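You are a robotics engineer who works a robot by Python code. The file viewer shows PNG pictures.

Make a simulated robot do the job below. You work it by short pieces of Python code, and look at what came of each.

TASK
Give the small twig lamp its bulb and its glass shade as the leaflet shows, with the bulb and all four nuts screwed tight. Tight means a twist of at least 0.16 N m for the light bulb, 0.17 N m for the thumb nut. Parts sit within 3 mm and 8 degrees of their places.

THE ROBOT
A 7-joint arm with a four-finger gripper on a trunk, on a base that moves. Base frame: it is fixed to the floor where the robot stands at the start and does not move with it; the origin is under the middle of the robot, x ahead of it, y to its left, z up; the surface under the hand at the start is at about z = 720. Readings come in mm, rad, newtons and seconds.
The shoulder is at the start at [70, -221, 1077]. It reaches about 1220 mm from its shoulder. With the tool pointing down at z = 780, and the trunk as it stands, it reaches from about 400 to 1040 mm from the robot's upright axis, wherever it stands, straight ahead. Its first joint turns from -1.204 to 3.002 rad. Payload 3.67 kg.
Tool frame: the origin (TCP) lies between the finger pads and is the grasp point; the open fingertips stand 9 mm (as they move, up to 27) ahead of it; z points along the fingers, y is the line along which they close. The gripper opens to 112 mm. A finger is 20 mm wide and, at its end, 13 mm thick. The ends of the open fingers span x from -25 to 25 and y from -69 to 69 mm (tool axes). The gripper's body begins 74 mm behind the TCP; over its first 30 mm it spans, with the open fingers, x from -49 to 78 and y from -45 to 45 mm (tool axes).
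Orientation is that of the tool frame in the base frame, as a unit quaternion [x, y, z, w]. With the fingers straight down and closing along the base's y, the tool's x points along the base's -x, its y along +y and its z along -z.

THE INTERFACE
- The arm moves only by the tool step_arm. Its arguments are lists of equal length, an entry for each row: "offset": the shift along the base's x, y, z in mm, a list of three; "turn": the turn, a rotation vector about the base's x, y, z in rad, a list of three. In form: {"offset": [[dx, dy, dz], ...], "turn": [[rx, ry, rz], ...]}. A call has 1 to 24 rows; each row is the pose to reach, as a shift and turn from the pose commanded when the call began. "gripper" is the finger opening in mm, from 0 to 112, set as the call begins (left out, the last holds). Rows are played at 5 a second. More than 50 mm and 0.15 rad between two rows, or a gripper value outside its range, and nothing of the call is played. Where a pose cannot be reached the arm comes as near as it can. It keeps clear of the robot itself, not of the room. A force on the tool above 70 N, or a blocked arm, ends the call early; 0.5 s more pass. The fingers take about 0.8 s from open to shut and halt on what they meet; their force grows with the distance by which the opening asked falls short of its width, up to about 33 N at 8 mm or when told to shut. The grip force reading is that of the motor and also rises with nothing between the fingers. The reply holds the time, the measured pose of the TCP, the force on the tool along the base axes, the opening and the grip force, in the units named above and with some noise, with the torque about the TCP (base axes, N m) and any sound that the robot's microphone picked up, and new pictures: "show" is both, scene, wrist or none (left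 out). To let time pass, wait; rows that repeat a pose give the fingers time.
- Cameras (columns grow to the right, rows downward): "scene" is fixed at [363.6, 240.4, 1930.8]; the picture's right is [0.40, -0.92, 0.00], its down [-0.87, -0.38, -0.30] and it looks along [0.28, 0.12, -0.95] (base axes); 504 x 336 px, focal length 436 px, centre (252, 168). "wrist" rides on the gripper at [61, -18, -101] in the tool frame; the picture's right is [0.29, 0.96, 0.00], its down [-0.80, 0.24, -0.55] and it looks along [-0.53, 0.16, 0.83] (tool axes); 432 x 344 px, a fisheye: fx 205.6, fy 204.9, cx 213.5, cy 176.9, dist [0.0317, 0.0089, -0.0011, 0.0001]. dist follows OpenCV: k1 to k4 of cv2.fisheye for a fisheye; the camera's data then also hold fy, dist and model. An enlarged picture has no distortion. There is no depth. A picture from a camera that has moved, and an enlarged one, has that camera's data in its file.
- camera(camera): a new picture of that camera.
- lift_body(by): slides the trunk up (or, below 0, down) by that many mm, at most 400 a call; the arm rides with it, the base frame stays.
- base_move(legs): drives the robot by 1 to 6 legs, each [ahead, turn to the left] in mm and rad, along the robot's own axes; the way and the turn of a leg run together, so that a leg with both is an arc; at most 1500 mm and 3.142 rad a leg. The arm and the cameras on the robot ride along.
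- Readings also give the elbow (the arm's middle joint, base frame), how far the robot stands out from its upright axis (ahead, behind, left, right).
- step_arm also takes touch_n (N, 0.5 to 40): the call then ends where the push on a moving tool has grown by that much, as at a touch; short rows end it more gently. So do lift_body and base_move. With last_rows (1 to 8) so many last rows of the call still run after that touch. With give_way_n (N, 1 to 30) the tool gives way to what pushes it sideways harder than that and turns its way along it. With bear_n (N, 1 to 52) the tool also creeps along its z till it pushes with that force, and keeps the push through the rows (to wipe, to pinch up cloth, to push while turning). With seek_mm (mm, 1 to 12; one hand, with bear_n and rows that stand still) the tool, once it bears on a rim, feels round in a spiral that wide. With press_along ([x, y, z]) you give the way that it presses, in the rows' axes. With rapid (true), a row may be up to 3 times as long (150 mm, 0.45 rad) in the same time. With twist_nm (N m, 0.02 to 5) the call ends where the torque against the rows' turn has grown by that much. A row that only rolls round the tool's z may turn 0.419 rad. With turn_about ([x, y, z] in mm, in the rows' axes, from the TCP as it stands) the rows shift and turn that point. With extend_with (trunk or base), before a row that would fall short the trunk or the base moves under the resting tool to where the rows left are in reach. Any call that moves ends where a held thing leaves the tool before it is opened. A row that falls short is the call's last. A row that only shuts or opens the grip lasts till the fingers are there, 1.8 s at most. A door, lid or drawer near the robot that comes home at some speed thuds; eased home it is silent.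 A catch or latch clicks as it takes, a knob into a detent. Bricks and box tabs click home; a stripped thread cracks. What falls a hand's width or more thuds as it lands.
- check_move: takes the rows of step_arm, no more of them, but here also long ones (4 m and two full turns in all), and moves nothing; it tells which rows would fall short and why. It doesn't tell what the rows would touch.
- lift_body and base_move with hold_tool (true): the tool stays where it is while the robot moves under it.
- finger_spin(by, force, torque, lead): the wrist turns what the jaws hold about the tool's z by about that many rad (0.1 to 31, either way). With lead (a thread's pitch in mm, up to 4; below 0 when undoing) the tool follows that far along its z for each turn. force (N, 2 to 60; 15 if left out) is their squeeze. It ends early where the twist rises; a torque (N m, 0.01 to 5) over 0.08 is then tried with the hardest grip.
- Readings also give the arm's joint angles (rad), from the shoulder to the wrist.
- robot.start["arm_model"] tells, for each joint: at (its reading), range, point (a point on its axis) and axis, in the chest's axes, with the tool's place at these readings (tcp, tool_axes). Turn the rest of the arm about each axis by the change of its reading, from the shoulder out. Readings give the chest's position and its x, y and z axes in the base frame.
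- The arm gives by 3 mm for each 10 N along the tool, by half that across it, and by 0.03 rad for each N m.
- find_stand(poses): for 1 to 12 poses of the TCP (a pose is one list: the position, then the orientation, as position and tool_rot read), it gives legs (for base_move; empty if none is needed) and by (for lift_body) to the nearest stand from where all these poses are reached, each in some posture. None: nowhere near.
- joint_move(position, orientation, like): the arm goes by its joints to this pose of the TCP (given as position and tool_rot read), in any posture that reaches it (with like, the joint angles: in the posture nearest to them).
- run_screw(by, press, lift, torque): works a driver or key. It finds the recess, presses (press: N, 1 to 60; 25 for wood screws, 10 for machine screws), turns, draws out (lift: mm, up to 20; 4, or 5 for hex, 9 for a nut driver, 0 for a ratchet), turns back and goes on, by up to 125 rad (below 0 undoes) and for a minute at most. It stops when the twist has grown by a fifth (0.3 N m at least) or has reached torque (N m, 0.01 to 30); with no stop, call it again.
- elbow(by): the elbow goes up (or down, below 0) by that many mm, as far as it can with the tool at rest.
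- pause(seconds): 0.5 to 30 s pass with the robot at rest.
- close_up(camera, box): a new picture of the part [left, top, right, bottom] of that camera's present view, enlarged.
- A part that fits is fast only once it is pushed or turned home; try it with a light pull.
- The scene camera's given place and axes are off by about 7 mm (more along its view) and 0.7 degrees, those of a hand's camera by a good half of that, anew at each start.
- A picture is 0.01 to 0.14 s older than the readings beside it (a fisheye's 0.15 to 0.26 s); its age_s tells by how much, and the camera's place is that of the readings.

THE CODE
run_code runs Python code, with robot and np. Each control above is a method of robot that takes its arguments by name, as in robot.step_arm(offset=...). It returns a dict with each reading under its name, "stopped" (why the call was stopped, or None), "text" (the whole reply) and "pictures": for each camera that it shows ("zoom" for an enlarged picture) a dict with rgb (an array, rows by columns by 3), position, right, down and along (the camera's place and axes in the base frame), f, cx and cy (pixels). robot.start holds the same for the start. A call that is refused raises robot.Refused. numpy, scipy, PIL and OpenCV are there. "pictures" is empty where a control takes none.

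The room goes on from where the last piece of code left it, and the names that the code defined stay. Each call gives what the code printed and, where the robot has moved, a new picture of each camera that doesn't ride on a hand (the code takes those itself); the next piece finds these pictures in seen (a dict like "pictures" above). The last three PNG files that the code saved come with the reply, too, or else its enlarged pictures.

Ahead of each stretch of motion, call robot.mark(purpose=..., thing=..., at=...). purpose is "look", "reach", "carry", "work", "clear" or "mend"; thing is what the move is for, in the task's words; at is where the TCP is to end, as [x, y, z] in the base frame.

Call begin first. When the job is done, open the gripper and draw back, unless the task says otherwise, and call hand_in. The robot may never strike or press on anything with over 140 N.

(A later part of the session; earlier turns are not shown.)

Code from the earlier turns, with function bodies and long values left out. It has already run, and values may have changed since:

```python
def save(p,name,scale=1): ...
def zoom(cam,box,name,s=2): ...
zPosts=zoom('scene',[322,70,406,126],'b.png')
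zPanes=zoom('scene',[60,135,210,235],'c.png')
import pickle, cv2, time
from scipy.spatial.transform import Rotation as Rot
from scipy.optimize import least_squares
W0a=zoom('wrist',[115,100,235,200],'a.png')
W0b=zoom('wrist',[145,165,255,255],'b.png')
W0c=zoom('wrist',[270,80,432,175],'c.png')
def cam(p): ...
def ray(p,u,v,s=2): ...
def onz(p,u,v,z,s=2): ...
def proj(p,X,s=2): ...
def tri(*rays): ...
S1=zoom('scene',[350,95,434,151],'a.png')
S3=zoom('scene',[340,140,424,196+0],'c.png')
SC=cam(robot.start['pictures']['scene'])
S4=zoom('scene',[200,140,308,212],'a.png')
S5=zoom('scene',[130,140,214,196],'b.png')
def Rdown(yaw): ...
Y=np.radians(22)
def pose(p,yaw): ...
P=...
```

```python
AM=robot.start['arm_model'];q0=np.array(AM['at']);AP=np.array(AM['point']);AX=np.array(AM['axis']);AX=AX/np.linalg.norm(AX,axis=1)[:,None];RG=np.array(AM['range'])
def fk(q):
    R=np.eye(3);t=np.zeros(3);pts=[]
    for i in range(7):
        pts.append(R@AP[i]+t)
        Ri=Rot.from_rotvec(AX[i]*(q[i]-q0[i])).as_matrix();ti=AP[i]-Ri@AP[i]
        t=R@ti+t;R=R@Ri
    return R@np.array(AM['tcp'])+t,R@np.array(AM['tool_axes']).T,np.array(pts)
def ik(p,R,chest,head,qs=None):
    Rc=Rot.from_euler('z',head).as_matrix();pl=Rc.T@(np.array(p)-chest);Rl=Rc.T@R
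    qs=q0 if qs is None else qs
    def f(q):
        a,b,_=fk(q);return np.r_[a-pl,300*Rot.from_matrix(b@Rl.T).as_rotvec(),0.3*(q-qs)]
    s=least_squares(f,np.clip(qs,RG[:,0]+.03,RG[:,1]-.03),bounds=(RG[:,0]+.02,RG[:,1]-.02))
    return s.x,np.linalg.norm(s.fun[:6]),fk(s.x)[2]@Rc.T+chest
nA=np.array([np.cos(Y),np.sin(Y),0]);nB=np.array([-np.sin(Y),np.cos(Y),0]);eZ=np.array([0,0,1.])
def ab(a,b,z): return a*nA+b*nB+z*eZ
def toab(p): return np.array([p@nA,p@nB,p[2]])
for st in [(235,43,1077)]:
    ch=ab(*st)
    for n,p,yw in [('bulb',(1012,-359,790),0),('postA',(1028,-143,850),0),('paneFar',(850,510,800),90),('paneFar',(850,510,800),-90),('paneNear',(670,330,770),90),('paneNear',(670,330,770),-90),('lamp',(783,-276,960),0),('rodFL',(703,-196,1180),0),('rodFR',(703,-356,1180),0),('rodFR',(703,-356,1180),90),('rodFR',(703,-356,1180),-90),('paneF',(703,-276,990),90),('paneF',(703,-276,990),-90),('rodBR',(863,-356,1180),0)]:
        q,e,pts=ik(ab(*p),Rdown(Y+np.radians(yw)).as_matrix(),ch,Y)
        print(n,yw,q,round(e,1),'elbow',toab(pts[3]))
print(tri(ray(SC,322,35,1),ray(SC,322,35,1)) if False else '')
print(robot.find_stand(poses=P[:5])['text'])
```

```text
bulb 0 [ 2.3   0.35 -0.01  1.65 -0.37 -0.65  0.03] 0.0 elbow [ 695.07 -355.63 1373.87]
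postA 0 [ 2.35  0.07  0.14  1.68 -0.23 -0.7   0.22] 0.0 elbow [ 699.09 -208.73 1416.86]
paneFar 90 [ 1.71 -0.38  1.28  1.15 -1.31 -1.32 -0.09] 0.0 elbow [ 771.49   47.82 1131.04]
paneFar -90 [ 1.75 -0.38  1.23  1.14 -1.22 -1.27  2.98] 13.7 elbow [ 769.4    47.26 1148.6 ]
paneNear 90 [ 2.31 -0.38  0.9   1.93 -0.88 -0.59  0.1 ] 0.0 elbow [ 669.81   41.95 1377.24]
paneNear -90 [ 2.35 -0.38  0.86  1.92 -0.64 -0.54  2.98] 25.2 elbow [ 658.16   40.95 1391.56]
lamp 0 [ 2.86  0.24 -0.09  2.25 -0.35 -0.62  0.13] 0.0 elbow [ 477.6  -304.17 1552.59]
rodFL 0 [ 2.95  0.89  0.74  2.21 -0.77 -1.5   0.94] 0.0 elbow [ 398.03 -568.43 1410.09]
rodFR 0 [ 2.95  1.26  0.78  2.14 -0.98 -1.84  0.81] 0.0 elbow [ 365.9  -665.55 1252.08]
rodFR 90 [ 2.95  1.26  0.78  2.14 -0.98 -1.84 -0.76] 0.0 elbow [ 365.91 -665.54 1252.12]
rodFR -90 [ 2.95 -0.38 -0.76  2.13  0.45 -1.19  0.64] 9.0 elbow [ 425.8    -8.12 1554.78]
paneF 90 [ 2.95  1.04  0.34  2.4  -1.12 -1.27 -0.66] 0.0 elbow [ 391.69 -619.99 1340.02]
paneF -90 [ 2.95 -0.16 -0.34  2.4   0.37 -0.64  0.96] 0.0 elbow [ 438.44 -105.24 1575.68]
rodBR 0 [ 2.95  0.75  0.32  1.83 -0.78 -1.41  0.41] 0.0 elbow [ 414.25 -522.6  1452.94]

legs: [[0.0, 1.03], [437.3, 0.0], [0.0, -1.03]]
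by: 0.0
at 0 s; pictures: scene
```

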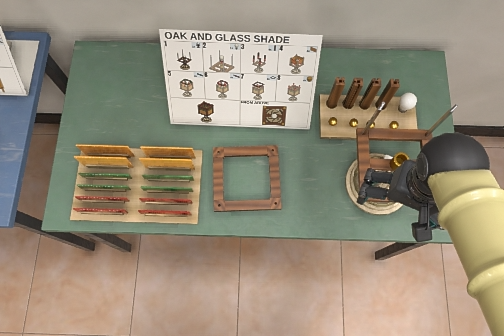

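```python
keys=[('bulb',(1012,-359,790),0),('postA',(1028,-143,850),0),('paneFar',(850,510,800),90),('paneNL',(670,510,770),90),('paneNear',(670,330,770),90),('lamp',(783,-276,960),0),('rodFL',(703,-196,1180),0),('rodFR',(703,-356,1180),0),('paneF',(703,-276,1080),90),('rodBR',(863,-356,1180),0)]
qn=np.array([2.3,0.3,0.2,1.7,0,-0.9,0])
for st,hd in [((200,0,1200),22),((200,50,1200),30),((170,60,1200),35),((200,100,1200),30),((200,50,1250),30),((170,20,1200),40)]:
    ch=ab(*st);print(st,hd)
    for n,p,yw in keys:
        q,e,pts=ik(ab(*p),Rdown(Y+np.radians(yw)).as_matrix(),ch,np.radians(hd),qn)
        print('  ',n,yw,q,round(e,1),'elbow',toab(pts[3]).round())
```

```text
(200, 0, 1200) 22
   bulb 0 [ 2.06  0.22 -0.01  1.51 -0.18 -0.54 -0.05] 0.0 elbow [ 735. -338. 1405.]
   postA 0 [ 2.13 -0.06  0.09  1.53 -0.07 -0.6   0.16] 0.0 elbow [ 728. -188. 1446.]
   paneFar 90 [ 1.27 -0.38  1.57  1.   -1.87 -1.45 -0.18] 33.0 elbow [ 718.    6. 1061.]
   paneNL 90 [ 1.09 -0.38  1.57  1.3  -2.05 -1.59  0.1 ] 18.3 elbow [686.   6. 983.]
   paneNear 90 [ 1.91 -0.38  0.88  1.71 -1.25 -0.75  0.26] 0.0 elbow [ 723.   -2. 1336.]
   lamp 0 [ 2.58  0.09 -0.07  2.21 -0.12 -0.36  0.01] 0.0 elbow [ 578. -273. 1617.]
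   rodFL 0 [ 2.95  0.54  0.4   2.3  -0.69 -0.99  0.78] 0.0 elbow [ 391. -474. 1640.]
   rodFR 0 [ 2.95  1.11  0.46  2.26 -1.07 -1.47  0.81] 0.0 elbow [ 349. -681. 1433.]
   paneF 90 [ 2.9   0.53  0.14  2.36 -0.84 -0.77 -0.88] 0.0 elbow [ 415. -480. 1629.]
   rodBR 0 [ 2.82  0.21 -0.11  1.9  -0.21 -0.9  -0.04] 0.0 elbow [ 464. -333. 1671.]
(200, 50, 1200) 30
   bulb 0 [ 2.11  0.43 -0.13  1.56 -0.2  -0.51 -0.12] 0.0 elbow [ 748. -320. 1412.]
   postA 0 [ 2.18  0.13 -0.03  1.63 -0.09 -0.54  0.09] 0.0 elbow [ 750. -166. 1464.]
   paneFar 90 [ 1.79 -0.38  0.8   1.13 -0.91 -0.96 -0.22] 0.0 elbow [ 732.  121. 1280.]
   paneNL 90 [ 1.77 -0.38  0.95  1.47 -1.25 -0.92  0.25] 0.0 elbow [ 731.  125. 1273.]
   paneNear 90 [ 2.11 -0.38  0.65  1.88 -1.05 -0.43  0.23] 0.0 elbow [ 688.  111. 1420.]
   lamp 0 [ 2.63  0.24 -0.3   2.25 -0.17 -0.34 -0.08] 0.0 elbow [ 591. -254. 1622.]
   rodFL 0 [ 2.95  1.1   0.53  2.36 -1.03 -1.45  1.06] 0.0 elbow [ 442. -599. 1442.]
   rodFR 0 [ 2.95 -0.11 -0.71  2.27  0.29 -0.82 -0.75] 0.0 elbow [ 422. -109. 1705.]
   paneF 90 [ 2.95  1.46  0.4   2.4  -1.34 -1.63 -0.56] 0.0 elbow [ 418. -663. 1266.]
   rodBR 0 [ 2.9   0.29 -0.35  1.93 -0.23 -0.9  -0.13] 0.0 elbow [ 470. -296. 1674.]
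(170, 60, 1200) 35
   bulb 0 [ 2.12  0.53 -0.18  1.51 -0.21 -0.55 -0.14] 0.0 elbow [ 736. -312. 1403.]
   postA 0 [ 2.17  0.23 -0.09  1.6  -0.1  -0.56  0.07] 0.0 elbow [ 741. -160. 1457.]
   paneFar 90 [ 1.89 -0.38  0.56  1.16 -0.58 -0.83 -0.39] 0.0 elbow [ 689.  170. 1322.]
   paneNL 90 [ 1.92 -0.38  0.76  1.5  -0.98 -0.73  0.13] 0.0 elbow [ 682.  174. 1336.]
   paneNear 90 [ 2.16 -0.38  0.5   1.9  -0.77 -0.31 -0.01] 0.0 elbow [ 643.  157. 1440.]
   lamp 0 [ 2.65  0.31 -0.4   2.21 -0.17 -0.36 -0.11] 0.0 elbow [ 581. -248. 1618.]
   rodFL 0 [ 2.95  1.29  0.57  2.33 -1.12 -1.64  1.1 ] 0.0 elbow [ 459. -608. 1353.]
   rodFR 0 [ 2.95 -0.03 -0.79  2.22  0.22 -0.81 -0.7 ] 0.0 elbow [ 413. -122. 1706.]
   paneF 90 [ 2.95  0.15 -0.52  2.36 -0.06 -0.54 -1.82] 0.0 elbow [ 436. -204. 1696.]
   rodBR 0 [ 2.91  0.32 -0.46  1.89 -0.22 -0.91 -0.16] 0.0 elbow [ 468. -283. 1668.]
(200, 100, 1200) 30
   bulb 0 [ 2.11  0.5  -0.15  1.51 -0.23 -0.54 -0.17] 0.0 elbow [ 739. -304. 1404.]
   postA 0 [ 2.18  0.2  -0.06  1.63 -0.12 -0.55  0.05] 0.0 elbow [ 748. -151. 1463.]
   paneFar 90 [ 1.92 -0.38  0.67  1.28 -0.73 -0.81 -0.29] 0.0 elbow [ 722.  166. 1333.]
   paneNL 90 [ 1.9  -0.38  0.85  1.6  -1.15 -0.76  0.24] 0.0 elbow [ 720.  171. 1329.]
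   paneNear 90 [ 2.17 -0.38  0.58  1.98 -1.06 -0.32  0.23] 0.0 elbow [ 677.  158. 1441.]
   lamp 0 [ 2.65  0.3  -0.38  2.22 -0.21 -0.36 -0.14] 0.0 elbow [ 583. -240. 1618.]
   rodFL 0 [ 2.95  1.29  0.58  2.34 -1.11 -1.63  1.03] 0.0 elbow [ 430. -590. 1355.]
   rodFR 0 [ 2.95 -0.02 -0.77  2.22  0.21 -0.81 -0.76] 0.0 elbow [ 427. -105. 1706.]
   paneF 90 [ 2.95  0.15 -0.5   2.37 -0.07 -0.53 -1.9 ] 0.0 elbow [ 442. -186. 1696.]
   rodBR 0 [ 2.91  0.33 -0.41  1.89 -0.25 -0.92 -0.19] 0.0 elbow [ 470. -270. 1666.]
(200, 50, 1250) 30
   bulb 0 [ 2.02  0.44 -0.11  1.52 -0.2  -0.47 -0.13] 0.0 elbow [ 765. -320. 1423.]
   postA 0 [ 2.1   0.13 -0.03  1.6  -0.09 -0.49  0.09] 0.0 elbow [ 769. -163. 1477.]
   paneFar 90 [ 1.69 -0.38  0.81  1.08 -1.   -0.95 -0.21] 0.0 elbow [ 737.  122. 1284.]
   paneNL 90 [ 1.66 -0.38  0.93  1.42 -1.34 -0.93  0.26] 0.0 elbow [ 736.  125. 1273.]
   paneNear 90 [ 2.   -0.38  0.62  1.84 -1.21 -0.44  0.34] 0.0 elbow [ 711.  114. 1420.]
   lamp 0 [ 2.53  0.26 -0.29  2.24 -0.15 -0.24 -0.09] 0.0 elbow [ 634. -257. 1639.]
   rodFL 0 [ 2.95  1.06  0.4   2.4  -1.1  -1.32  1.06] 0.0 elbow [ 446. -589. 1506.]
   rodFR 0 [ 2.95  0.02 -0.63  2.31  0.16 -0.67 -0.62] 0.0 elbow [ 432. -172. 1754.]
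   paneF 90 [ 2.95  0.42 -0.28  2.42 -0.73 -0.52 -1.15] 0.0 elbow [ 455. -361. 1705.]
   rodBR 0 [ 2.84  0.3  -0.36  1.97 -0.23 -0.8  -0.13] 0.0 elbow [ 499. -299. 1711.]
(170, 20, 1200) 40
   bulb 0 [ 2.17  0.56 -0.25  1.58 -0.19 -0.5  -0.12] 0.0 elbow [ 754. -321. 1416.]
   postA 0 [ 2.2   0.26 -0.13  1.64 -0.08 -0.53  0.1 ] 0.0 elbow [ 753. -166. 1466.]
   paneFar 90 [ 1.89 -0.38  0.48  1.11 -0.46 -0.83 -0.42] 0.0 elbow [ 680.  173. 1320.]
   paneNL 90 [ 1.93 -0.38  0.7   1.45 -0.88 -0.72  0.08] 0.0 elbow [ 670.  176. 1339.]
   paneNear 90 [ 2.16 -0.38  0.46  1.87 -0.63 -0.31 -0.08] 0.0 elbow [ 634.  157. 1439.]
   lamp 0 [ 2.68  0.3  -0.45  2.27 -0.14 -0.33 -0.09] 0.0 elbow [ 596. -254. 1624.]
   rodFL 0 [ 2.95  1.36  0.62  2.37 -1.12 -1.7   1.23] 0.0 elbow [ 512. -631. 1323.]
   rodFR 0 [ 2.95 -0.08 -0.86  2.28  0.28 -0.81 -0.73] 0.0 elbow [ 418. -116. 1706.]
   paneF 90 [ 2.95  0.09 -0.58  2.42  0.07 -0.52 -1.9 ] 0.0 elbow [ 448. -190. 1701.]
   rodBR 0 [ 2.95  0.29 -0.54  1.95 -0.18 -0.88 -0.16] 0.0 elbow [ 476. -286. 1679.]
at 0 s; pictures: none, as the robot has not moved
```

```python
for st,hd in [((100,60,1150),35),((80,60,1150),40),((110,90,1150),33),((70,90,1130),35),((110,60,1200),35)]:
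    ch=ab(*st);print(st,hd)
    for n,p,yw in keys:
        q,e,pts=ik(ab(*p),Rdown(Y+np.radians(yw)).as_matrix(),ch,np.radians(hd),qn)
        print('  ',n,yw,q,round(e,1),'elbow',toab(pts[3]).round())
```

```text
(100, 60, 1150) 35
   bulb 0 [ 2.1   0.52 -0.14  1.32 -0.2  -0.72 -0.14] 0.0 elbow [ 672. -304. 1347.]
   postA 0 [ 2.16  0.25 -0.06  1.39 -0.12 -0.75  0.08] 0.0 elbow [ 675. -166. 1399.]
   paneFar 90 [ 1.89 -0.38  0.51  0.99 -0.45 -0.96 -0.55] 0.0 elbow [ 620.  169. 1271.]
   paneNL 90 [ 2.01 -0.38  0.69  1.42 -0.73 -0.75 -0.13] 0.0 elbow [ 600.  169. 1324.]
   paneNear 90 [ 2.22 -0.32  0.47  1.82 -0.49 -0.41 -0.36] 0.0 elbow [ 576.  128. 1418.]
   lamp 0 [ 2.67  0.31 -0.36  2.05 -0.18 -0.55 -0.08] 0.0 elbow [ 504. -247. 1573.]
   rodFL 0 [ 2.95  1.11  0.51  2.13 -1.04 -1.56  0.95] 0.0 elbow [ 398. -568. 1387.]
   rodFR 0 [ 2.95  0.03 -0.7   2.04  0.13 -0.94 -0.55] 0.0 elbow [ 350. -147. 1654.]
   paneF 90 [ 2.95  1.43  0.45  2.19 -1.31 -1.69 -0.67] 0.0 elbow [ 382. -628. 1233.]
   rodBR 0 [ 2.84  0.35 -0.38  1.67 -0.23 -1.07 -0.13] 0.0 elbow [ 430. -289. 1602.]
(80, 60, 1150) 40
   bulb 0 [ 2.13  0.61 -0.19  1.3  -0.2  -0.74 -0.15] 0.0 elbow [ 668. -299. 1343.]
   postA 0 [ 2.17  0.33 -0.12  1.38 -0.13 -0.75  0.07] 0.0 elbow [ 673. -162. 1396.]
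   paneFar 90 [ 1.92 -0.33  0.39  1.01 -0.33 -0.92 -0.62] 0.0 elbow [ 607.  188. 1284.]
   paneNL 90 [ 2.07 -0.38  0.53  1.44 -0.49 -0.67 -0.29] 0.0 elbow [ 562.  205. 1348.]
   paneNear 90 [ 2.21 -0.24  0.4   1.84 -0.49 -0.4  -0.37] 0.0 elbow [ 575.  133. 1421.]
   lamp 0 [ 2.69  0.35 -0.46  2.04 -0.17 -0.55 -0.1 ] 0.0 elbow [ 502. -241. 1571.]
   rodFL 0 [ 2.95  1.28  0.59  2.12 -1.12 -1.73  1.01] 0.0 elbow [ 426. -579. 1308.]
   rodFR 0 [ 2.95  0.06 -0.8   2.02  0.12 -0.95 -0.55] 0.0 elbow [ 351. -144. 1653.]
   paneF 90 [ 2.95  0.18 -0.57  2.17 -0.07 -0.71 -1.79] 0.0 elbow [ 372. -198. 1642.]
   rodBR 0 [ 2.87  0.38 -0.48  1.65 -0.23 -1.07 -0.15] 0.0 elbow [ 431. -280. 1600.]
(110, 90, 1150) 33
   bulb 0 [ 2.1   0.52 -0.12  1.3  -0.21 -0.73 -0.16] 0.0 elbow [ 670. -294. 1344.]
   postA 0 [ 2.16  0.25 -0.05  1.4  -0.13 -0.74  0.05] 0.0 elbow [ 676. -157. 1400.]
   paneFar 90 [ 1.94 -0.38  0.52  1.08 -0.45 -0.91 -0.55] 0.0 elbow [ 628.  179. 1292.]
   paneNL 90 [ 2.03 -0.38  0.7   1.49 -0.75 -0.71 -0.11] 0.0 elbow [ 608.  181. 1337.]
   paneNear 90 [ 2.24 -0.33  0.47  1.88 -0.5  -0.38 -0.36] 0.0 elbow [ 580.  144. 1426.]
   lamp 0 [ 2.67  0.32 -0.36  2.04 -0.2  -0.55 -0.11] 0.0 elbow [ 502. -239. 1571.]
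   rodFL 0 [ 2.95  1.14  0.53  2.13 -1.05 -1.59  0.91] 0.0 elbow [ 384. -556. 1373.]
   rodFR 0 [ 2.95  0.05 -0.7   2.02  0.11 -0.95 -0.57] 0.0 elbow [ 355. -138. 1653.]
   paneF 90 [ 2.95  1.45  0.46  2.17 -1.32 -1.72 -0.72] 0.0 elbow [ 365. -610. 1221.]
   rodBR 0 [ 2.84  0.37 -0.37  1.66 -0.24 -1.08 -0.16] 0.0 elbow [ 431. -276. 1599.]
(70, 90, 1130) 35
   bulb 0 [ 2.08  0.55 -0.11  1.19 -0.21 -0.82 -0.17] 0.0 elbow [ 643. -287. 1312.]
   postA 0 [ 2.14  0.29 -0.06  1.29 -0.14 -0.83  0.05] 0.0 elbow [ 649. -156. 1368.]
   paneFar 90 [ 1.94 -0.37  0.42  1.   -0.33 -0.95 -0.66] 0.0 elbow [ 590.  191. 1271.]
   paneNL 90 [ 2.08 -0.38  0.6   1.45 -0.56 -0.71 -0.28] 0.0 elbow [ 558.  194. 1337.]
   paneNear 90 [ 2.23 -0.24  0.45  1.83 -0.51 -0.44 -0.4 ] 0.0 elbow [ 561.  121. 1411.]
   lamp 0 [ 2.67  0.34 -0.37  1.96 -0.2  -0.63 -0.1 ] 0.0 elbow [ 473. -237. 1548.]
   rodFL 0 [ 2.95  1.11  0.51  2.04 -1.04 -1.61  0.86] 0.0 elbow [ 368. -540. 1364.]
   rodFR 0 [ 2.95  0.1  -0.69  1.93  0.05 -1.   -0.49] 0.0 elbow [ 329. -156. 1630.]
   paneF 90 [ 2.95  1.41  0.46  2.09 -1.3  -1.72 -0.76] 0.0 elbow [ 353. -596. 1221.]
   rodBR 0 [ 2.81  0.4  -0.37  1.54 -0.25 -1.15 -0.16] 0.0 elbow [ 418. -276. 1567.]
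(110, 60, 1200) 35
   bulb 0 [ 2.04  0.53 -0.12  1.32 -0.2  -0.66 -0.15] 0.0 elbow [ 693. -305. 1368.]
   postA 0 [ 2.1   0.25 -0.06  1.41 -0.11 -0.68  0.07] 0.0 elbow [ 699. -163. 1422.]
   paneFar 90 [ 1.82 -0.38  0.51  0.98 -0.52 -0.92 -0.51] 0.0 elbow [ 637.  170. 1288.]
   paneNL 90 [ 1.91 -0.38  0.69  1.4  -0.85 -0.73 -0.05] 0.0 elbow [ 624.  172. 1332.]
   paneNear 90 [ 2.15 -0.38  0.42  1.8  -0.48 -0.34 -0.35] 0.0 elbow [ 589.  156. 1433.]
   lamp 0 [ 2.59  0.32 -0.35  2.08 -0.17 -0.45 -0.09] 0.0 elbow [ 545. -249. 1599.]
   rodFL 0 [ 2.95  1.14  0.44  2.2  -1.1  -1.49  0.98] 0.0 elbow [ 408. -576. 1422.]
   rodFR 0 [ 2.95  0.1  -0.67  2.11  0.06 -0.83 -0.49] 0.0 elbow [ 368. -181. 1700.]
   paneF 90 [ 2.95  0.34 -0.39  2.24 -0.4  -0.63 -1.47] 0.0 elbow [ 394. -293. 1670.]
   rodBR 0 [ 2.82  0.36 -0.4   1.74 -0.23 -0.96 -0.14] 0.0 elbow [ 453. -290. 1646.]
at 0 s; pictures: none, as the robot has not moved
```

```python
import os
VIEWS=[];LOG=[]
def wz(box):
    return robot.close_up(camera='wrist',box=[float(b) for b in box])['pictures']['zoom']
def sz(box):
    return robot.close_up(camera='scene',box=[float(b) for b in box])['pictures']['zoom']
def wtiles(tag,size=90,xs=range(40,360,75),ys=range(20,200,75)):
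    T=[wz([x,y,x+size,y+size]) for y in ys for x in xs]
    full=robot.camera(camera='wrist')['pictures']['wrist']
    VIEWS.append(dict(tag=tag,tiles=T,full=full));return VIEWS[-1]
t=time.time();v=wtiles('start');print(time.time()-t,[round(x['f']) for x in v['tiles']])
def rd(r,extra=True):
    p=robot.camera(camera='wrist')['pictures']['wrist'];LOG.append((r,cam(p)))
    print('stop:',r['stopped'],'| t',r['clock'],'pos',r['position'],'F',r['ft_force'],'T',r['ft_torque'],'open',r['opening'],'grip',r['grasp_force'])
    return p
robot.mark(purpose='reach',thing='light bulb',at=[515,553,1174])
r=robot.base_move(legs=[[0,0.73],[120,0]]);print(r['text']);p=rd(r);print(cam(p))
r=robot.lift_body(by=120,hold_tool=True);print(r['text']);p=rd(r);print(cam(p));save(p,'a.png',2)
```

```text
22.602324962615967 [447, 632, 684, 546, 245, 597, 861, 909, 723, 417, 595, 860, 907, 721, 415]
clock: 3.7
position: [527.1, 543.9, 1173.4]
tool_rot: [-0.351, 0.936, 0.0, 0.0]
ft_force: [-0.2, 0.3, 0.6]
ft_torque: [0.02, 0.0, 0.02]
opening: 111.9
grasp_force: 0.0
joint angles: [2.892, -0.14, 0.445, 1.723, 0.016, -1.134, 0.457]
elbow: [353.3, 124.5, 1566.1]
trunk travel left (down, up): [-525.0, 315.0]
robot x, y, heading: [91.2, 78.3, 0.709]
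stands out: [697.0, 280.0, 300.0, 300.0]
chest position: [91.6, 78.6, 1076.9]
chest axes: [[0.7558, 0.6548, -0.0004], [-0.6548, 0.7558, 0.0001], [0.0004, 0.0002, 1.0]]
stop: None | t 3.7 pos [527.1, 543.9, 1173.4] F [-0.2, 0.3, 0.6] T [0.02, 0.0, 0.02] open 111.9 grip 0.0
{'position': array([ 493.8,  489.9, 1274.7]), 'right': array([-0.84,  0.54, -0.  ]), 'down': array([0.45, 0.7 , 0.55]), 'along': array([ 0.3 ,  0.47, -0.83]), 'f': 205.6, 'cx': 213.5, 'cy': 176.9, 'fy': 204.9, 'dist': array([ 0.03,  0.01, -0.  ,  0.  ]), 'model': 'fisheye', 'age_s': 0.164}
clock: 6.2
position: [526.9, 543.4, 1172.9]
tool_rot: [-0.351, 0.936, 0.0, 0.0]
ft_force: [-0.1, -0.3, 0.2]
ft_torque: [0.01, 0.02, -0.03]
opening: 111.9
grasp_force: 0.0
joint angles: [2.796, -0.183, 0.433, 1.845, 0.016, -0.906, 0.457]
elbow: [371.9, 173.2, 1661.4]
trunk travel left (down, up): [-645.0, 195.0]
robot x, y, heading: [91.1, 78.2, 0.709]
stands out: [701.0, 280.0, 300.0, 300.0]
chest position: [91.4, 78.3, 1194.5]
chest axes: [[0.7558, 0.6548, -0.0001], [-0.6548, 0.7558, 0.0002], [0.0002, -0.0001, 1.0]]
stop: None | t 6.2 pos [526.9, 543.4, 1172.9] F [-0.1, -0.3, 0.2] T [0.01, 0.02, -0.03] open 111.9 grip 0.0
{'position': array([ 493.6,  489.4, 1274.2]), 'right': array([-0.84,  0.54, -0.  ]), 'down': array([0.45, 0.7 , 0.55]), 'along': array([ 0.3 ,  0.47, -0.83]), 'f': 205.6, 'cx': 213.5, 'cy': 176.9, 'fy': 204.9, 'dist': array([ 0.03,  0.01, -0.  ,  0.  ]), 'model': 'fisheye', 'age_s': 0.182}
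at 6 s; pictures: scene, a.png
```

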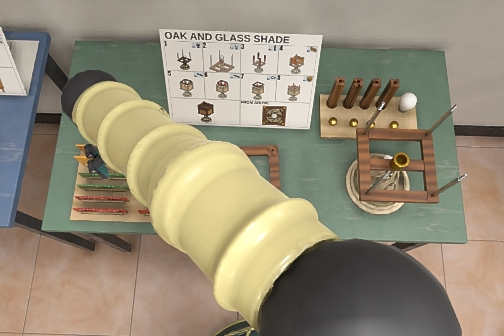

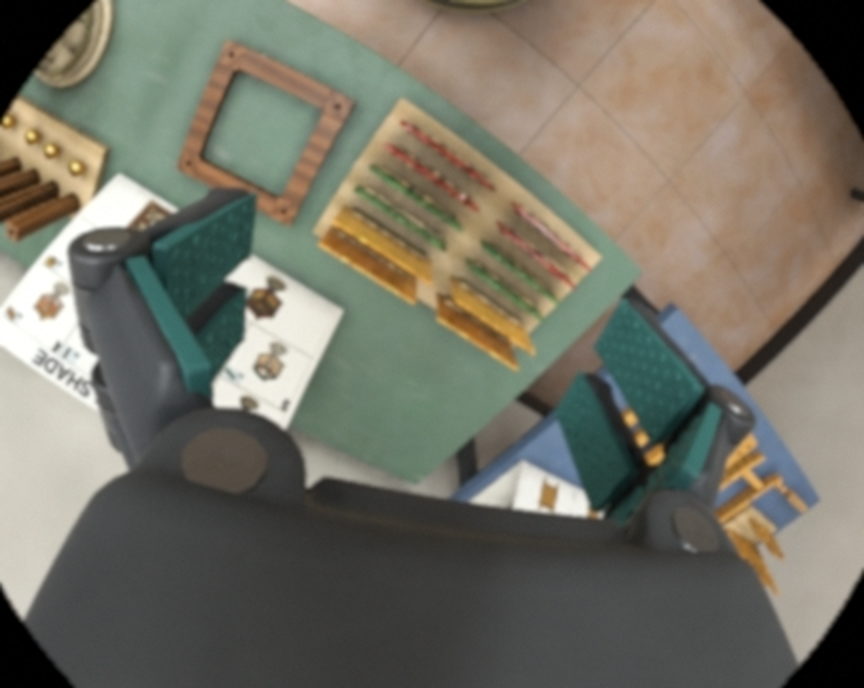

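```python
v=wtiles('afterbase',xs=range(0,300,70),ys=range(10,170,70))
SL=[zoom('scene',[350,95,434,151],'a.png'),zoom('scene',[390,95,474,151],'x.png'),zoom('scene',[345,155,429,211],'b.png'),zoom('scene',[390,150,474,206],'c.png')]
```

```text
at 6 s; pictures: x.png, b.png, c.png
```

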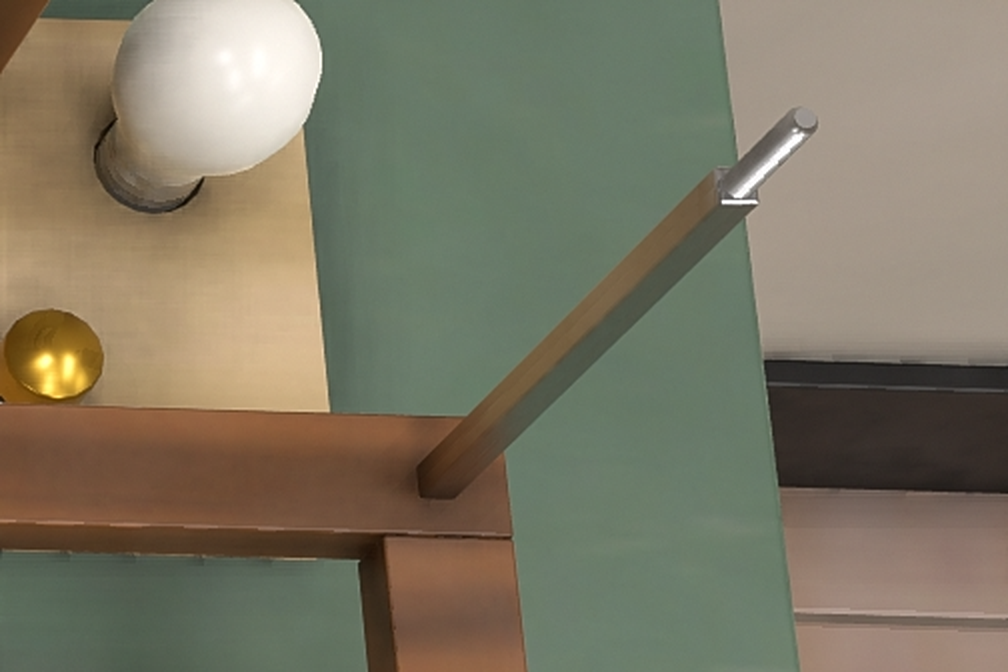

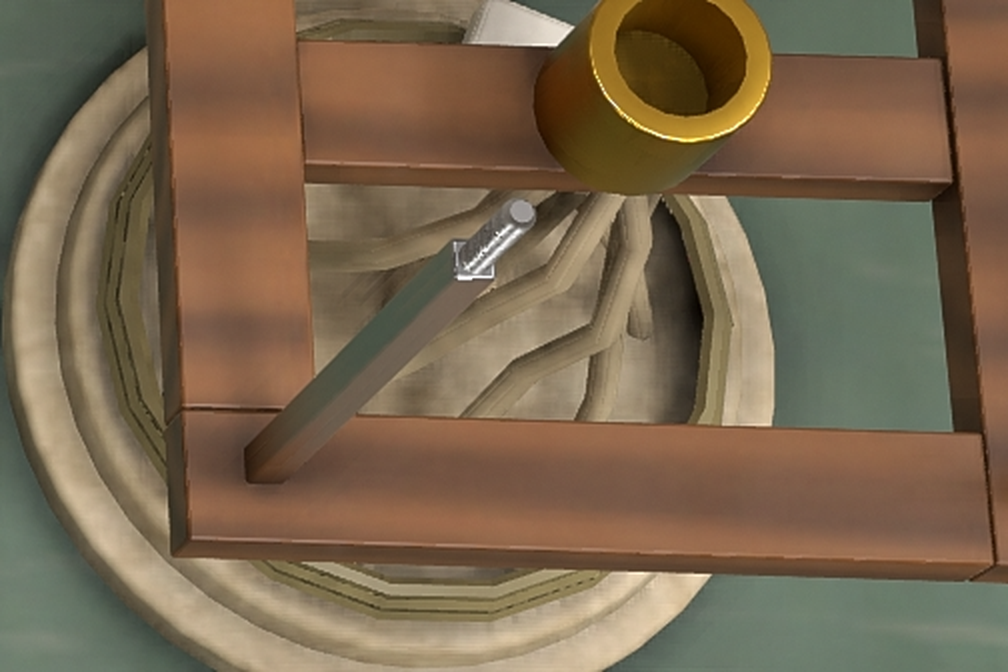

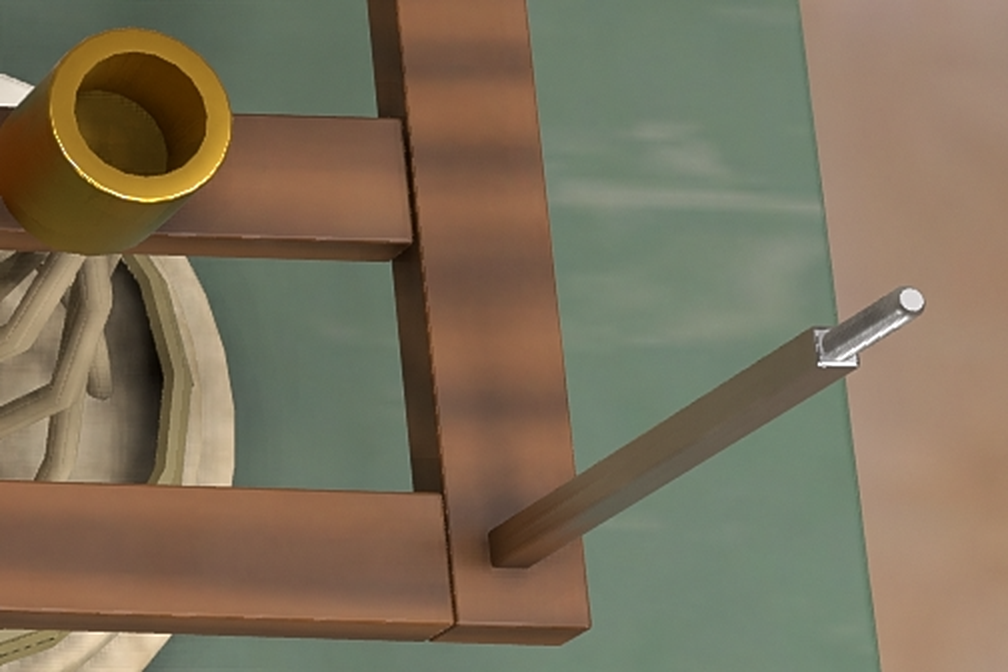

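```python
def Rcam(p):
    M=np.stack([p['right'],p['down'],p['along']],1).astype(float);U,_,Vt=np.linalg.svd(M);return U@Vt
LOG.insert(0,(robot.start,cam(VIEWS[0]['full'])))
def mountstats(L=None):
    ts=[];Rs=[]
    for r,p in (LOG if L is None else L):
        Rt=Rot.from_quat(r['tool_rot']).as_matrix()
        ts.append(Rt.T@(p['position']-np.array(r['position'])));Rs.append(Rt.T@Rcam(p))
    return np.array(ts),Rot.from_matrix(np.array(Rs))
ts,Rs=mountstats();print(ts);print(np.round(Rs.as_matrix(),4))
print(robot.start['position'],robot.start['tool_rot'])
print(tri(ray(SC,158,29,1),ray(VIEWS[0]['full'],758,503)))
# rough lamp from the scene camera: tips of the four studs
tips=[(SL[0],401,95),(SL[1],805,120),(SL[2],520,211),(SL[3],910,299)]
for z in (1020,1040):
    X=np.array([onz(p,u,v,z) for p,u,v in tips]);print(z,[toab(x).round(1) for x in X],np.linalg.norm(X[0]-X[1]),np.linalg.norm(X[0]-X[2]))
H=np.array([onz(S4,u,v,732) for u,v in [(172,114),(678,97),(180,610),(706,591)]]);print([toab(x).round(1) for x in H],np.linalg.norm(H[0]-H[1]),np.linalg.norm(H[0]-H[2]))
```

```text
[[  62.1   -17.    -99.62]
 [  60.6   -18.79 -101.3 ]
 [  60.6   -18.79 -101.3 ]]
[[[ 0.29 -0.8  -0.53]
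  [ 0.96  0.24  0.16]
  [-0.   -0.55  0.83]]

 [[ 0.28 -0.8  -0.53]
  [ 0.96  0.24  0.16]
  [ 0.   -0.55  0.83]]

 [[ 0.28 -0.8  -0.53]
  [ 0.96  0.24  0.16]
  [ 0.   -0.55  0.83]]]
[633.0, 65.4, 1173.9] [0.0, 1.0, 0.0, 0.001]
(array([892.5 , 735.94, 969.36]), [2.11, 2.11])
1020 [array([ 882.7, -202.7, 1020. ]), array([ 882.4, -371.7, 1020. ]), array([ 714.8, -203.1, 1020. ]), array([ 714.5, -371.9, 1020. ])] 169.02843694801206 167.89494416985772
1040 [array([ 872.7, -196.3, 1040. ]), array([ 872.4, -361.6, 1040. ]), array([ 708.5, -196.7, 1040. ]), array([ 708.1, -361.8, 1040. ])] 165.3167892328603 164.2081865025354
[array([853.4, 197.5, 732. ]), array([863.8,  39.2, 732. ]), array([695.1, 186.6, 732. ]), array([705.6,  28.3, 732. ])] 158.57609791192917 158.71394005045218
at 6 s; pictures: none, as the robot has not moved
```

```python
MT=np.array([60.7,-18.5,-101.2])
MR=Rs[1:].mean().as_matrix()
print(np.round(MR,4).tolist())
def tool_of(p):
    R=Rcam(p)@MR.T;return p['position']-R@MT,R
def cur():
    p=robot.camera(camera='wrist')['pictures']['wrist'];return tool_of(p)
def yawof(R): return np.arctan2(-R[1,0],-R[0,0])
def tilt(R): return np.degrees(R[:2,2])
def show():
    p,R=cur();print('tcp',p,'ab',toab(p),'yaw',round(np.degrees(yawof(R)),2),'tilt',tilt(R));return p,R
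from scipy.interpolate import PchipInterpolator
def plan(p0,R0,pts,R1,step=40,rstep=0.13,round_mm=30,ease=True,turn_span=(0,1),rv=None):
    P=np.array([p0]+[np.array(x,float) for x in pts])
    # polyline with rounded corners
    D=[P[0]]
    for i in range(1,len(P)-1):
        a,b,c=P[i-1],P[i],P[i+1];l1=np.linalg.norm(b-a);l2=np.linalg.norm(c-b);r=min(round_mm,l1/2,l2/2)
        s=b+(a-b)/l1*r;e=b+(c-b)/l2*r
        for t in np.linspace(0,1,12): D.append((1-t)**2*s+2*t*(1-t)*b+t*t*e)
    D.append(P[-1]);D=np.array(D);S=np.r_[0,np.cumsum(np.linalg.norm(np.diff(D,axis=0),axis=1)+1e-9)]
    if rv is None: rv=Rot.from_matrix(R1@R0.T).as_rotvec()
    ang=np.linalg.norm(rv);L=S[-1]
    for n in range(1,200):
        w=np.ones(n)
        if ease and n>=3: w[0]=.55;w[-1]=.4
        if ease and n>=5: w[-2]=.75
        s=np.cumsum(w)/w.sum()
        f=np.clip((s-turn_span[0])/(turn_span[1]-turn_span[0]),0,1)
        if L*np.diff(np.r_[0,s]).max()<=step and ang*np.diff(np.r_[0,f]).max()<=rstep: break
    X=np.stack([np.interp(s*L,S,D[:,k]) for k in range(3)],1)
    return X-p0,f[:,None]*rv[None]
def go(pts,yaw=None,R1=None,gripper=None,step=40,rstep=0.14,round_mm=30,turn_span=(0,1),check=False,quiet=False,**kw):
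    p0,R0=cur()
    if np.ndim(pts)==1: pts=[pts]
    rv=None
    if R1 is None:
        R1=R0 if yaw is None else Rdown(np.radians(yaw)).as_matrix()
    O,T=plan(p0,R0,pts,R1,step,rstep,round_mm,True,turn_span)
    if check:
        print(len(O),robot.check_move(offset=O[:24].tolist(),turn=T[:24].tolist())['text']);return
    assert len(O)<=24,len(O)
    a=dict(offset=O.tolist(),turn=T.tolist(),**kw)
    if gripper is not None:a['gripper']=float(gripper)
    r=robot.step_arm(**a);rd(r)
    if 'fall' in r['text'] or 'sound' in r['text'] or 'short' in r['text']: print(r['text'])
    if not quiet: show()
    return r
show()
robot.mark(purpose='reach',thing='light bulb',at=[1073,47,790])
go(ab(745,20,1185),55)
v=wtiles('way0',xs=range(20,320,70),ys=range(10,170,70));save(v['full'],'a.png',2)
r=go(ab(790,-250,1205),72);print(r['text'])
v=wtiles('way1',xs=range(60,320,70),ys=range(0,170,70));save(v['full'],'b.png',2)
print(mountstats()[0])
```

```text
[[0.2834, -0.799, -0.5304], [0.959, 0.2361, 0.1567], [0.0001, -0.5531, 0.8331]]
tcp [ 527.18  543.26 1173.01] ab [ 692.3   306.22 1173.01] yaw 41.11 tilt [0.01 0.01]
stop: None | t 8.6 pos [684.0, 300.6, 1186.4] F [-0.5, 0.3, 0.6] T [-0.04, -0.03, 0.01] open 111.9 grip 0.1
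tcp [ 684.04  299.92 1185.83] ab [ 746.58   21.84 1185.83] yaw 55.04 tilt [-0.1   0.16]
stop: None | t 11.2 pos [827.5, 62.6, 1204.5] F [-0.3, 0.3, -0.8] T [-0.04, -0.02, 0.01] open 111.9 grip 0.0
tcp [ 828.74   63.41 1204.51] ab [ 792.15 -251.66 1204.51] yaw 71.95 tilt [0.35 0.09]
clock: 11.2
position: [827.5, 62.6, 1204.5]
tool_rot: [-0.585, 0.811, -0.001, 0.003]
ft_force: [-0.3, 0.3, -0.8]
ft_torque: [-0.04, -0.02, 0.01]
opening: 111.9
grasp_force: 0.0
joint angles: [2.89, 1.342, 0.586, 2.026, -1.229, -1.756, 0.045]
elbow: [666.2, -378.5, 1326.7]
joints allow a turn about the tool's z of: [2.967, -2.967]
trunk travel left (down, up): [-645.0, 195.0]
robot x, y, heading: [91.1, 78.2, 0.709]
stands out: [604.0, 280.0, 300.0, 814.0]
chest position: [92.4, 80.4, 1198.9]
chest axes: [[0.7559, 0.6547, -0.0003], [-0.6547, 0.7559, 0.0002], [0.0003, 0.0001, 1.0]]
[[  62.1   -17.    -99.62]
 [  60.6   -18.79 -101.3 ]
 [  60.6   -18.79 -101.3 ]
 [  61.04  -19.27 -100.68]
 [  59.41  -19.76 -101.22]]
at 11 s; pictures: scene, a.png, b.png
```

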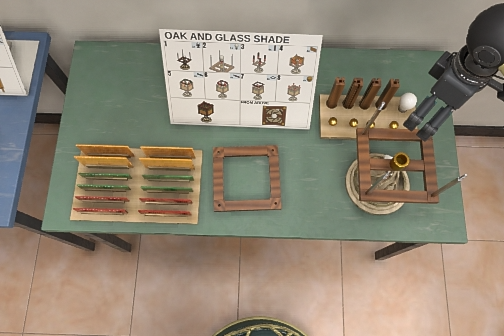

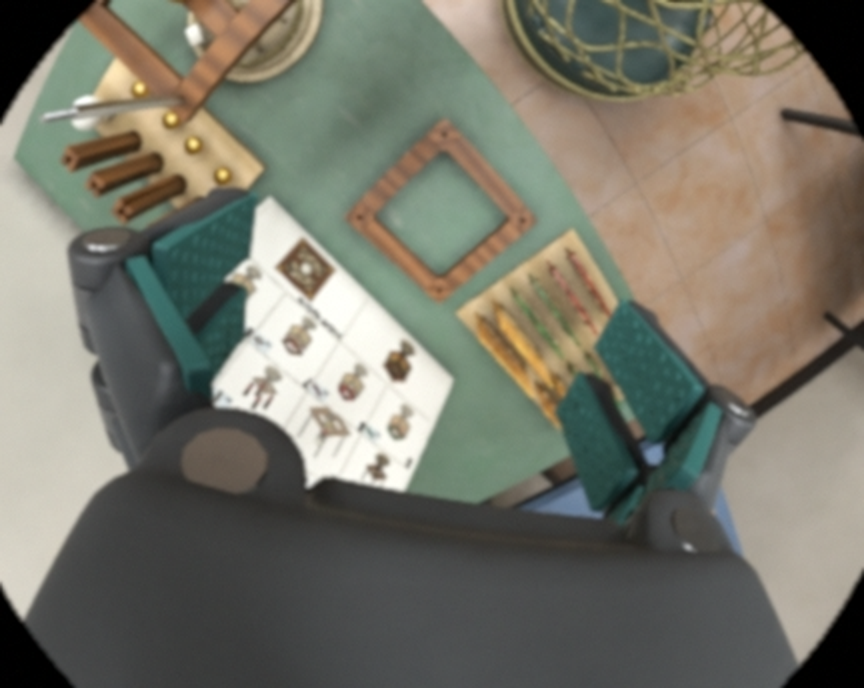

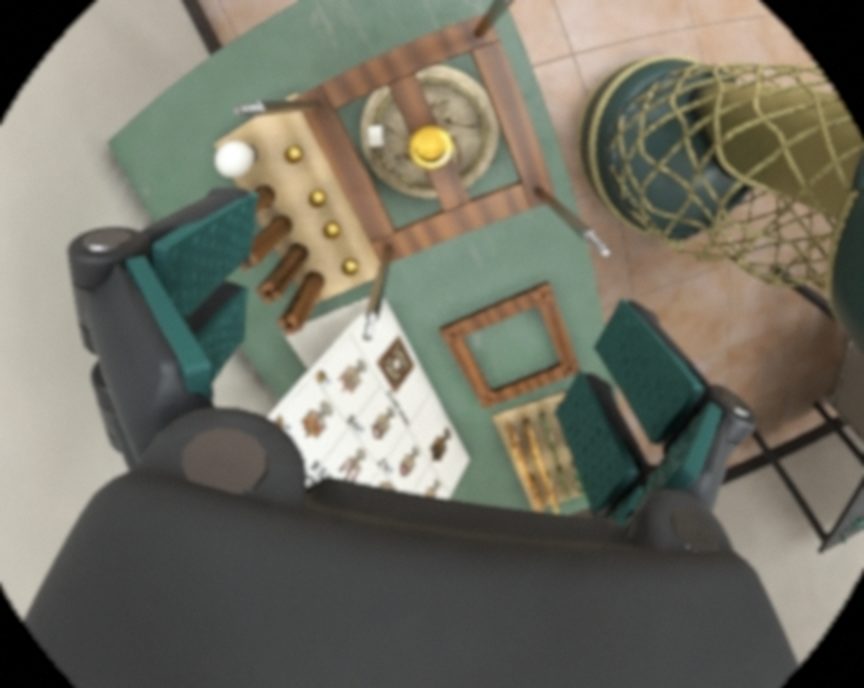

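```python
MT=np.array([60.6,-18.6,-101.3])
WL=[wz([185,45,245,105]),wz([105,25,165,85]),wz([160,115,220,175]),wz([255,80,315,140])]
r=go([ab(1000,-355,1150),ab(1012,-359,965)],112,gripper=80,round_mm=70);print(r['joint angles'],r['elbow'])
v=wtiles('overbulb',xs=range(60,320,70),ys=range(0,170,70));save(v['full'],'a.png',2)
WB=[zoom('wrist',[160,50,270,160],'b.png'),zoom('wrist',[160,130,270,240],'c.png')]
```

```text
stop: None | t 14.8 pos [1067.2, 45.5, 966.4] F [0.3, 0.3, 0.3] T [-0.01, -0.01, -0.01] open 79.9 grip 0.0
tcp [1066.65   45.36  965.52] ab [1005.98 -357.51  965.52] yaw 112.07 tilt [-0.02 -0.34]
[2.297, 1.178, 0.564, 1.503, -1.286, -1.285, -1.089] [737.5, -277.7, 1313.4]
at 15 s; pictures: scene, a.png, b.png, c.png
```

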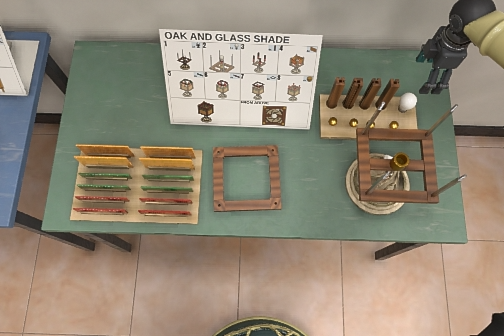

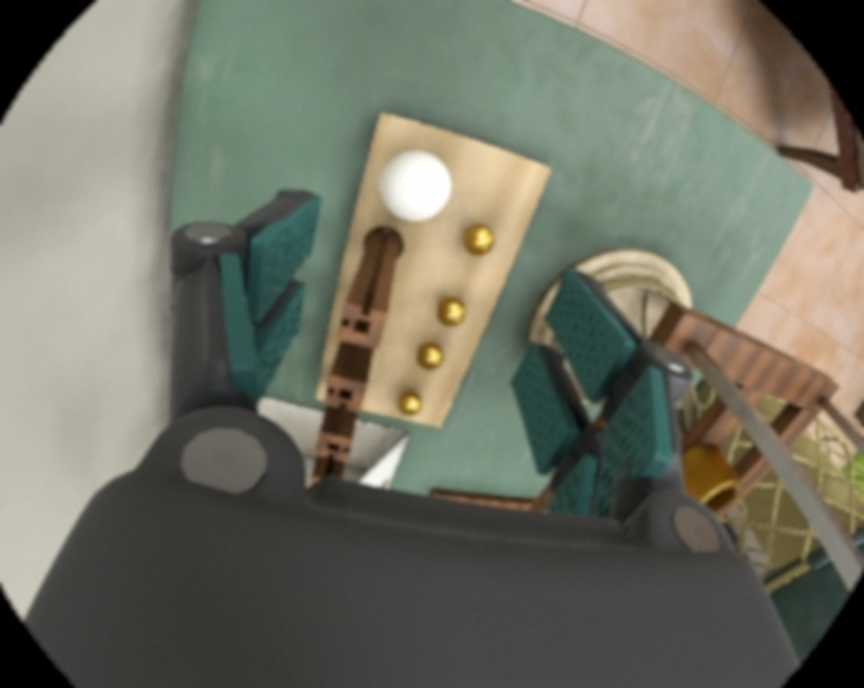

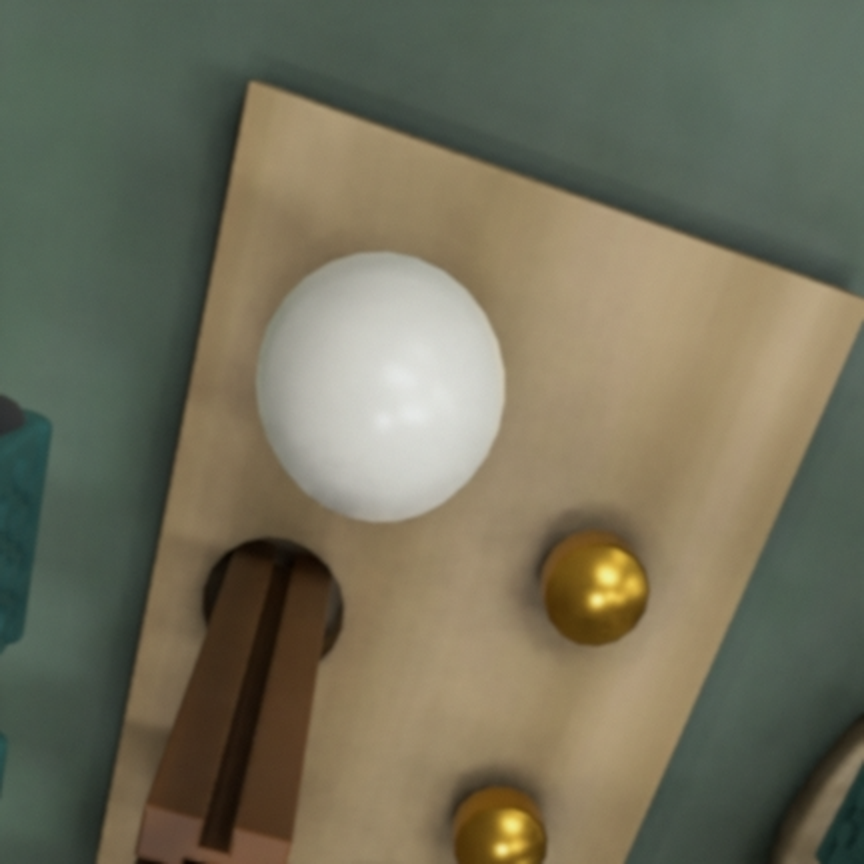

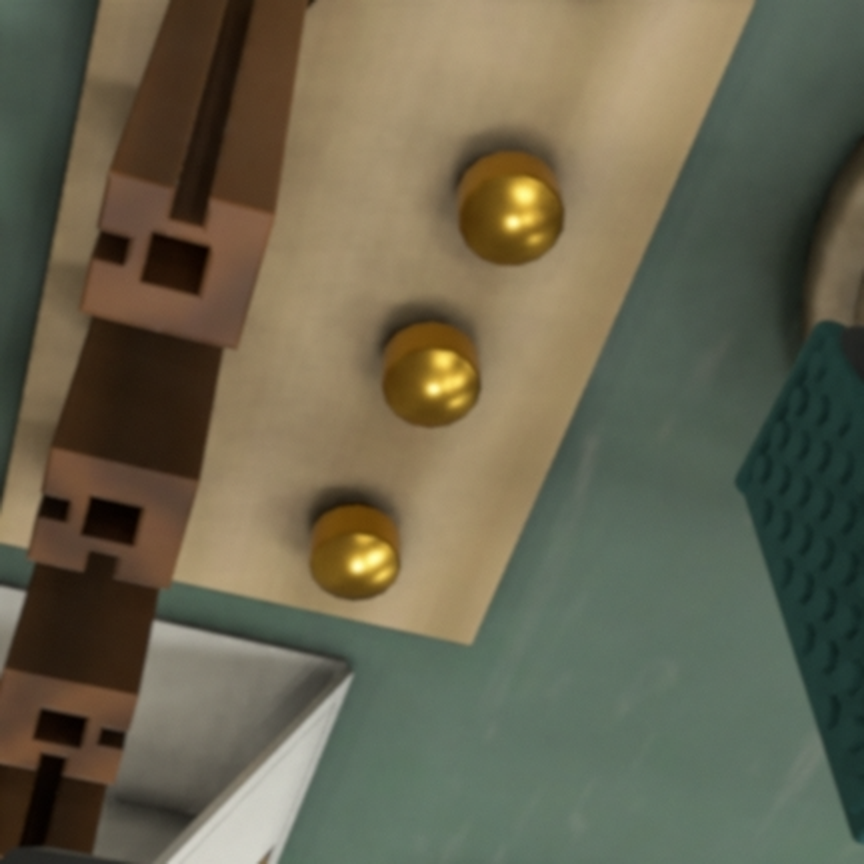

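```python
print(r['text'])
F=[v['full'] for v in VIEWS]
OBS={
'hFR':[(S4,706,591),(W0c,58,465),(F[1],233,52),(F[2],443,132),(F[3],545,291)],
'hFL':[(S4,180,610),(W0c,234,438),(F[1],337,105),(F[2],524,219),(F[3],573,370)],
'hBR':[(S4,678,97),(W0c,47,611),(F[1],189,161),(F[2],360,217),(F[3],452,332)],
'hBL':[(S4,172,114),(F[1],283,212),(F[2],440,288),(F[3],487,399)],
'pA':[(zPosts,222,132),(W0b,707,587)],
'pB':[(zPosts,440,140),(W0b,583,594),(WB[1],60,727)],
'pC':[(zPosts,658,147),(W0b,456,601),(WB[1],112,521)],
'pD':[(zPosts,877,153),(W0b,332,609),(WB[1],176,264)],
'tFL':[(W0b,751,155),(WB[1],472,644),(F[2],263,166)],
'tFR':[(W0b,92,205),(F[4],551,169)],
'sBL':[(SL[0],401,95),(F[3],368,334),(F[2],44,118)],
'sBR':[(SL[1],805,120),(F[3],240,110)],
'sFL':[(SL[2],520,211),(F[3],604,251),(W0a,665,717),(W0b,483,262)],
'sock':[(SL[3],141,113),(W0a,447,656),(W0b,240,195),(F[3],430,147)],
'bulb':[(SL[0],697,78),(W0b,207,447),(WB[0],381,386),(F[3],233,159)],
'lFL':[(SL[2],188,536),(W0a,728,293),(F[3],552,211)],
'lBL':[(SL[0],89,394),(W0a,771,797),(F[3],385,262)],
'amL':[(S5,111,223),(W0c,494,560)],
'amR':[(S5,738,242),(W0c,328,572)],
}
CAL=dict(w=np.zeros(6),s=np.zeros(6))
def iswrist(p): return np.linalg.norm(np.array(p['position'])-SC['position'])>1
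def cc(p,cal=None):
    cal=CAL if cal is None else cal
    c=cal['w'] if iswrist(p) else cal['s'];R=Rcam(p);R2=R@Rot.from_rotvec(c[3:]/1000).as_matrix()
    q=dict(p);q['position']=np.array(p['position'],float)+R@c[:3];q['right'],q['down'],q['along']=R2.T;return q
names=list(OBS)
X0=np.array([tri(*[ray(*o) for o in OBS[n]])[0] for n in names])
def res(x):
    cal=dict(w=x[:6],s=x[6:12]);X=x[12:].reshape(-1,3);out=[]
    for n,P_ in zip(names,X):
        for p,u,v in OBS[n]: out+=list((proj(cc(p,cal),P_)-[u,v])/2.0)
    return np.r_[out,x[:3]/3,x[3:6]/5,x[6:9]/6,x[9:12]/9]
s=least_squares(res,np.r_[np.zeros(12),X0.ravel()],loss='soft_l1')
CAL=dict(w=s.x[:6],s=s.x[6:12]);print(CAL);PT={n:x for n,x in zip(names,s.x[12:].reshape(-1,3))}
for n in names: print(n,toab(PT[n]),[(proj(cc(p),PT[n])-[u,v]).round(1).tolist() for p,u,v in OBS[n]])
print(np.sqrt(np.diag(np.linalg.inv(s.jac.T@s.jac)))[:12])
```

```text
clock: 14.8
position: [1067.2, 45.5, 966.4]
tool_rot: [0.829, -0.56, 0.001, 0.003]
ft_force: [0.3, 0.3, 0.3]
ft_torque: [-0.01, -0.01, -0.01]
opening: 79.9
grasp_force: 0.0
joint angles: [2.297, 1.178, 0.564, 1.503, -1.286, -1.285, -1.089]
elbow: [737.5, -277.7, 1313.4]
joints allow a turn about the tool's z of: [5.411, -1.92]
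trunk travel left (down, up): [-645.0, 195.0]
robot x, y, heading: [91.1, 78.2, 0.709]
stands out: [781.0, 280.0, 300.0, 779.0]
chest position: [92.7, 78.0, 1195.5]
chest axes: [[0.7558, 0.6548, -0.0003], [-0.6548, 0.7558, 0.001], [0.0008, -0.0006, 1.0]]
{'w': array([ 0.69,  4.27,  3.63, -7.47,  0.08,  3.46]), 's': array([-2.05, -3.  , -2.04,  3.69,  8.54,  6.16])}
hFR [712.47  20.44 732.97] [[0.3, 0.8], [-1.1, 0.1], [-1.5, 2.2], [1.9, 1.5], [-0.9, 4.1]]
hFL [702.55 178.99 735.83] [[0.2, 0.1], [1.2, -0.1], [-0.0, -0.1], [-0.2, 0.4], [-1.4, -1.6]]
hBR [873.05  29.83 728.74] [[0.1, 0.2], [0.1, 0.1], [0.2, 1.6], [-0.4, -1.3], [0.1, 0.7]]
hBL [863.82 189.1  728.56] [[0.2, -0.2], [1.5, -1.0], [-1.1, 1.3], [1.6, -0.4]]
pA [1025.92 -147.31  874.15] [[0.0, -0.0], [0.0, -0.0]]
pB [1025.14 -196.9   874.02] [[-0.4, 0.1], [-1.4, -0.4], [-0.3, 0.3]]
pC [1024.51 -246.66  874.14] [[0.3, 0.1], [0.6, 0.0], [-0.0, -0.0]]
pD [1024.07 -296.55  874.24] [[0.6, 0.5], [0.3, -0.4], [-0.4, 0.2]]
tFL [ 915.99 -111.76  736.96] [[0.5, 1.3], [0.8, -0.6], [1.9, 0.9]]
tFR [ 913.94 -399.46  736.8 ] [[-0.1, -0.0], [-0.1, 0.1]]
sBL [ 860.29 -193.23 1077.47] [[0.1, -0.5], [0.0, 0.6], [1.9, -2.0]]
sBR [ 856.83 -350.79 1082.13] [[-0.1, -0.5], [1.1, -1.2]]
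sFL [ 701.43 -191.96 1078.04] [[0.6, -0.3], [0.2, -2.3], [0.5, -0.5], [0.5, 0.2]]
sock [ 780.99 -273.55  935.09] [[-1.6, 0.6], [0.5, 1.2], [-2.7, 0.3], [-0.3, -1.9]]
bulb [1013.88 -361.94  785.48] [[0.2, -1.6], [-0.9, -3.7], [-0.1, 0.5], [2.8, -1.6]]
lFL [ 687.23 -177.58  898.8 ] [[-0.8, 0.8], [-0.4, 2.3], [1.4, -14.2]]
lBL [ 875.5  -178.76  903.14] [[0.1, 0.4], [-0.1, 0.0], [-1.9, 1.8]]
amL [812.87 398.63 804.35] [[0.1, -0.3], [0.1, -1.1]]
amR [812.35 255.76 802.16] [[0.1, -0.2], [0.1, -0.8]]
[1.4  3.19 3.91 3.51 2.54 1.96 2.87 3.77 4.68 3.15 2.58 2.25]
at 15 s; pictures: none, as the robot has not moved
```

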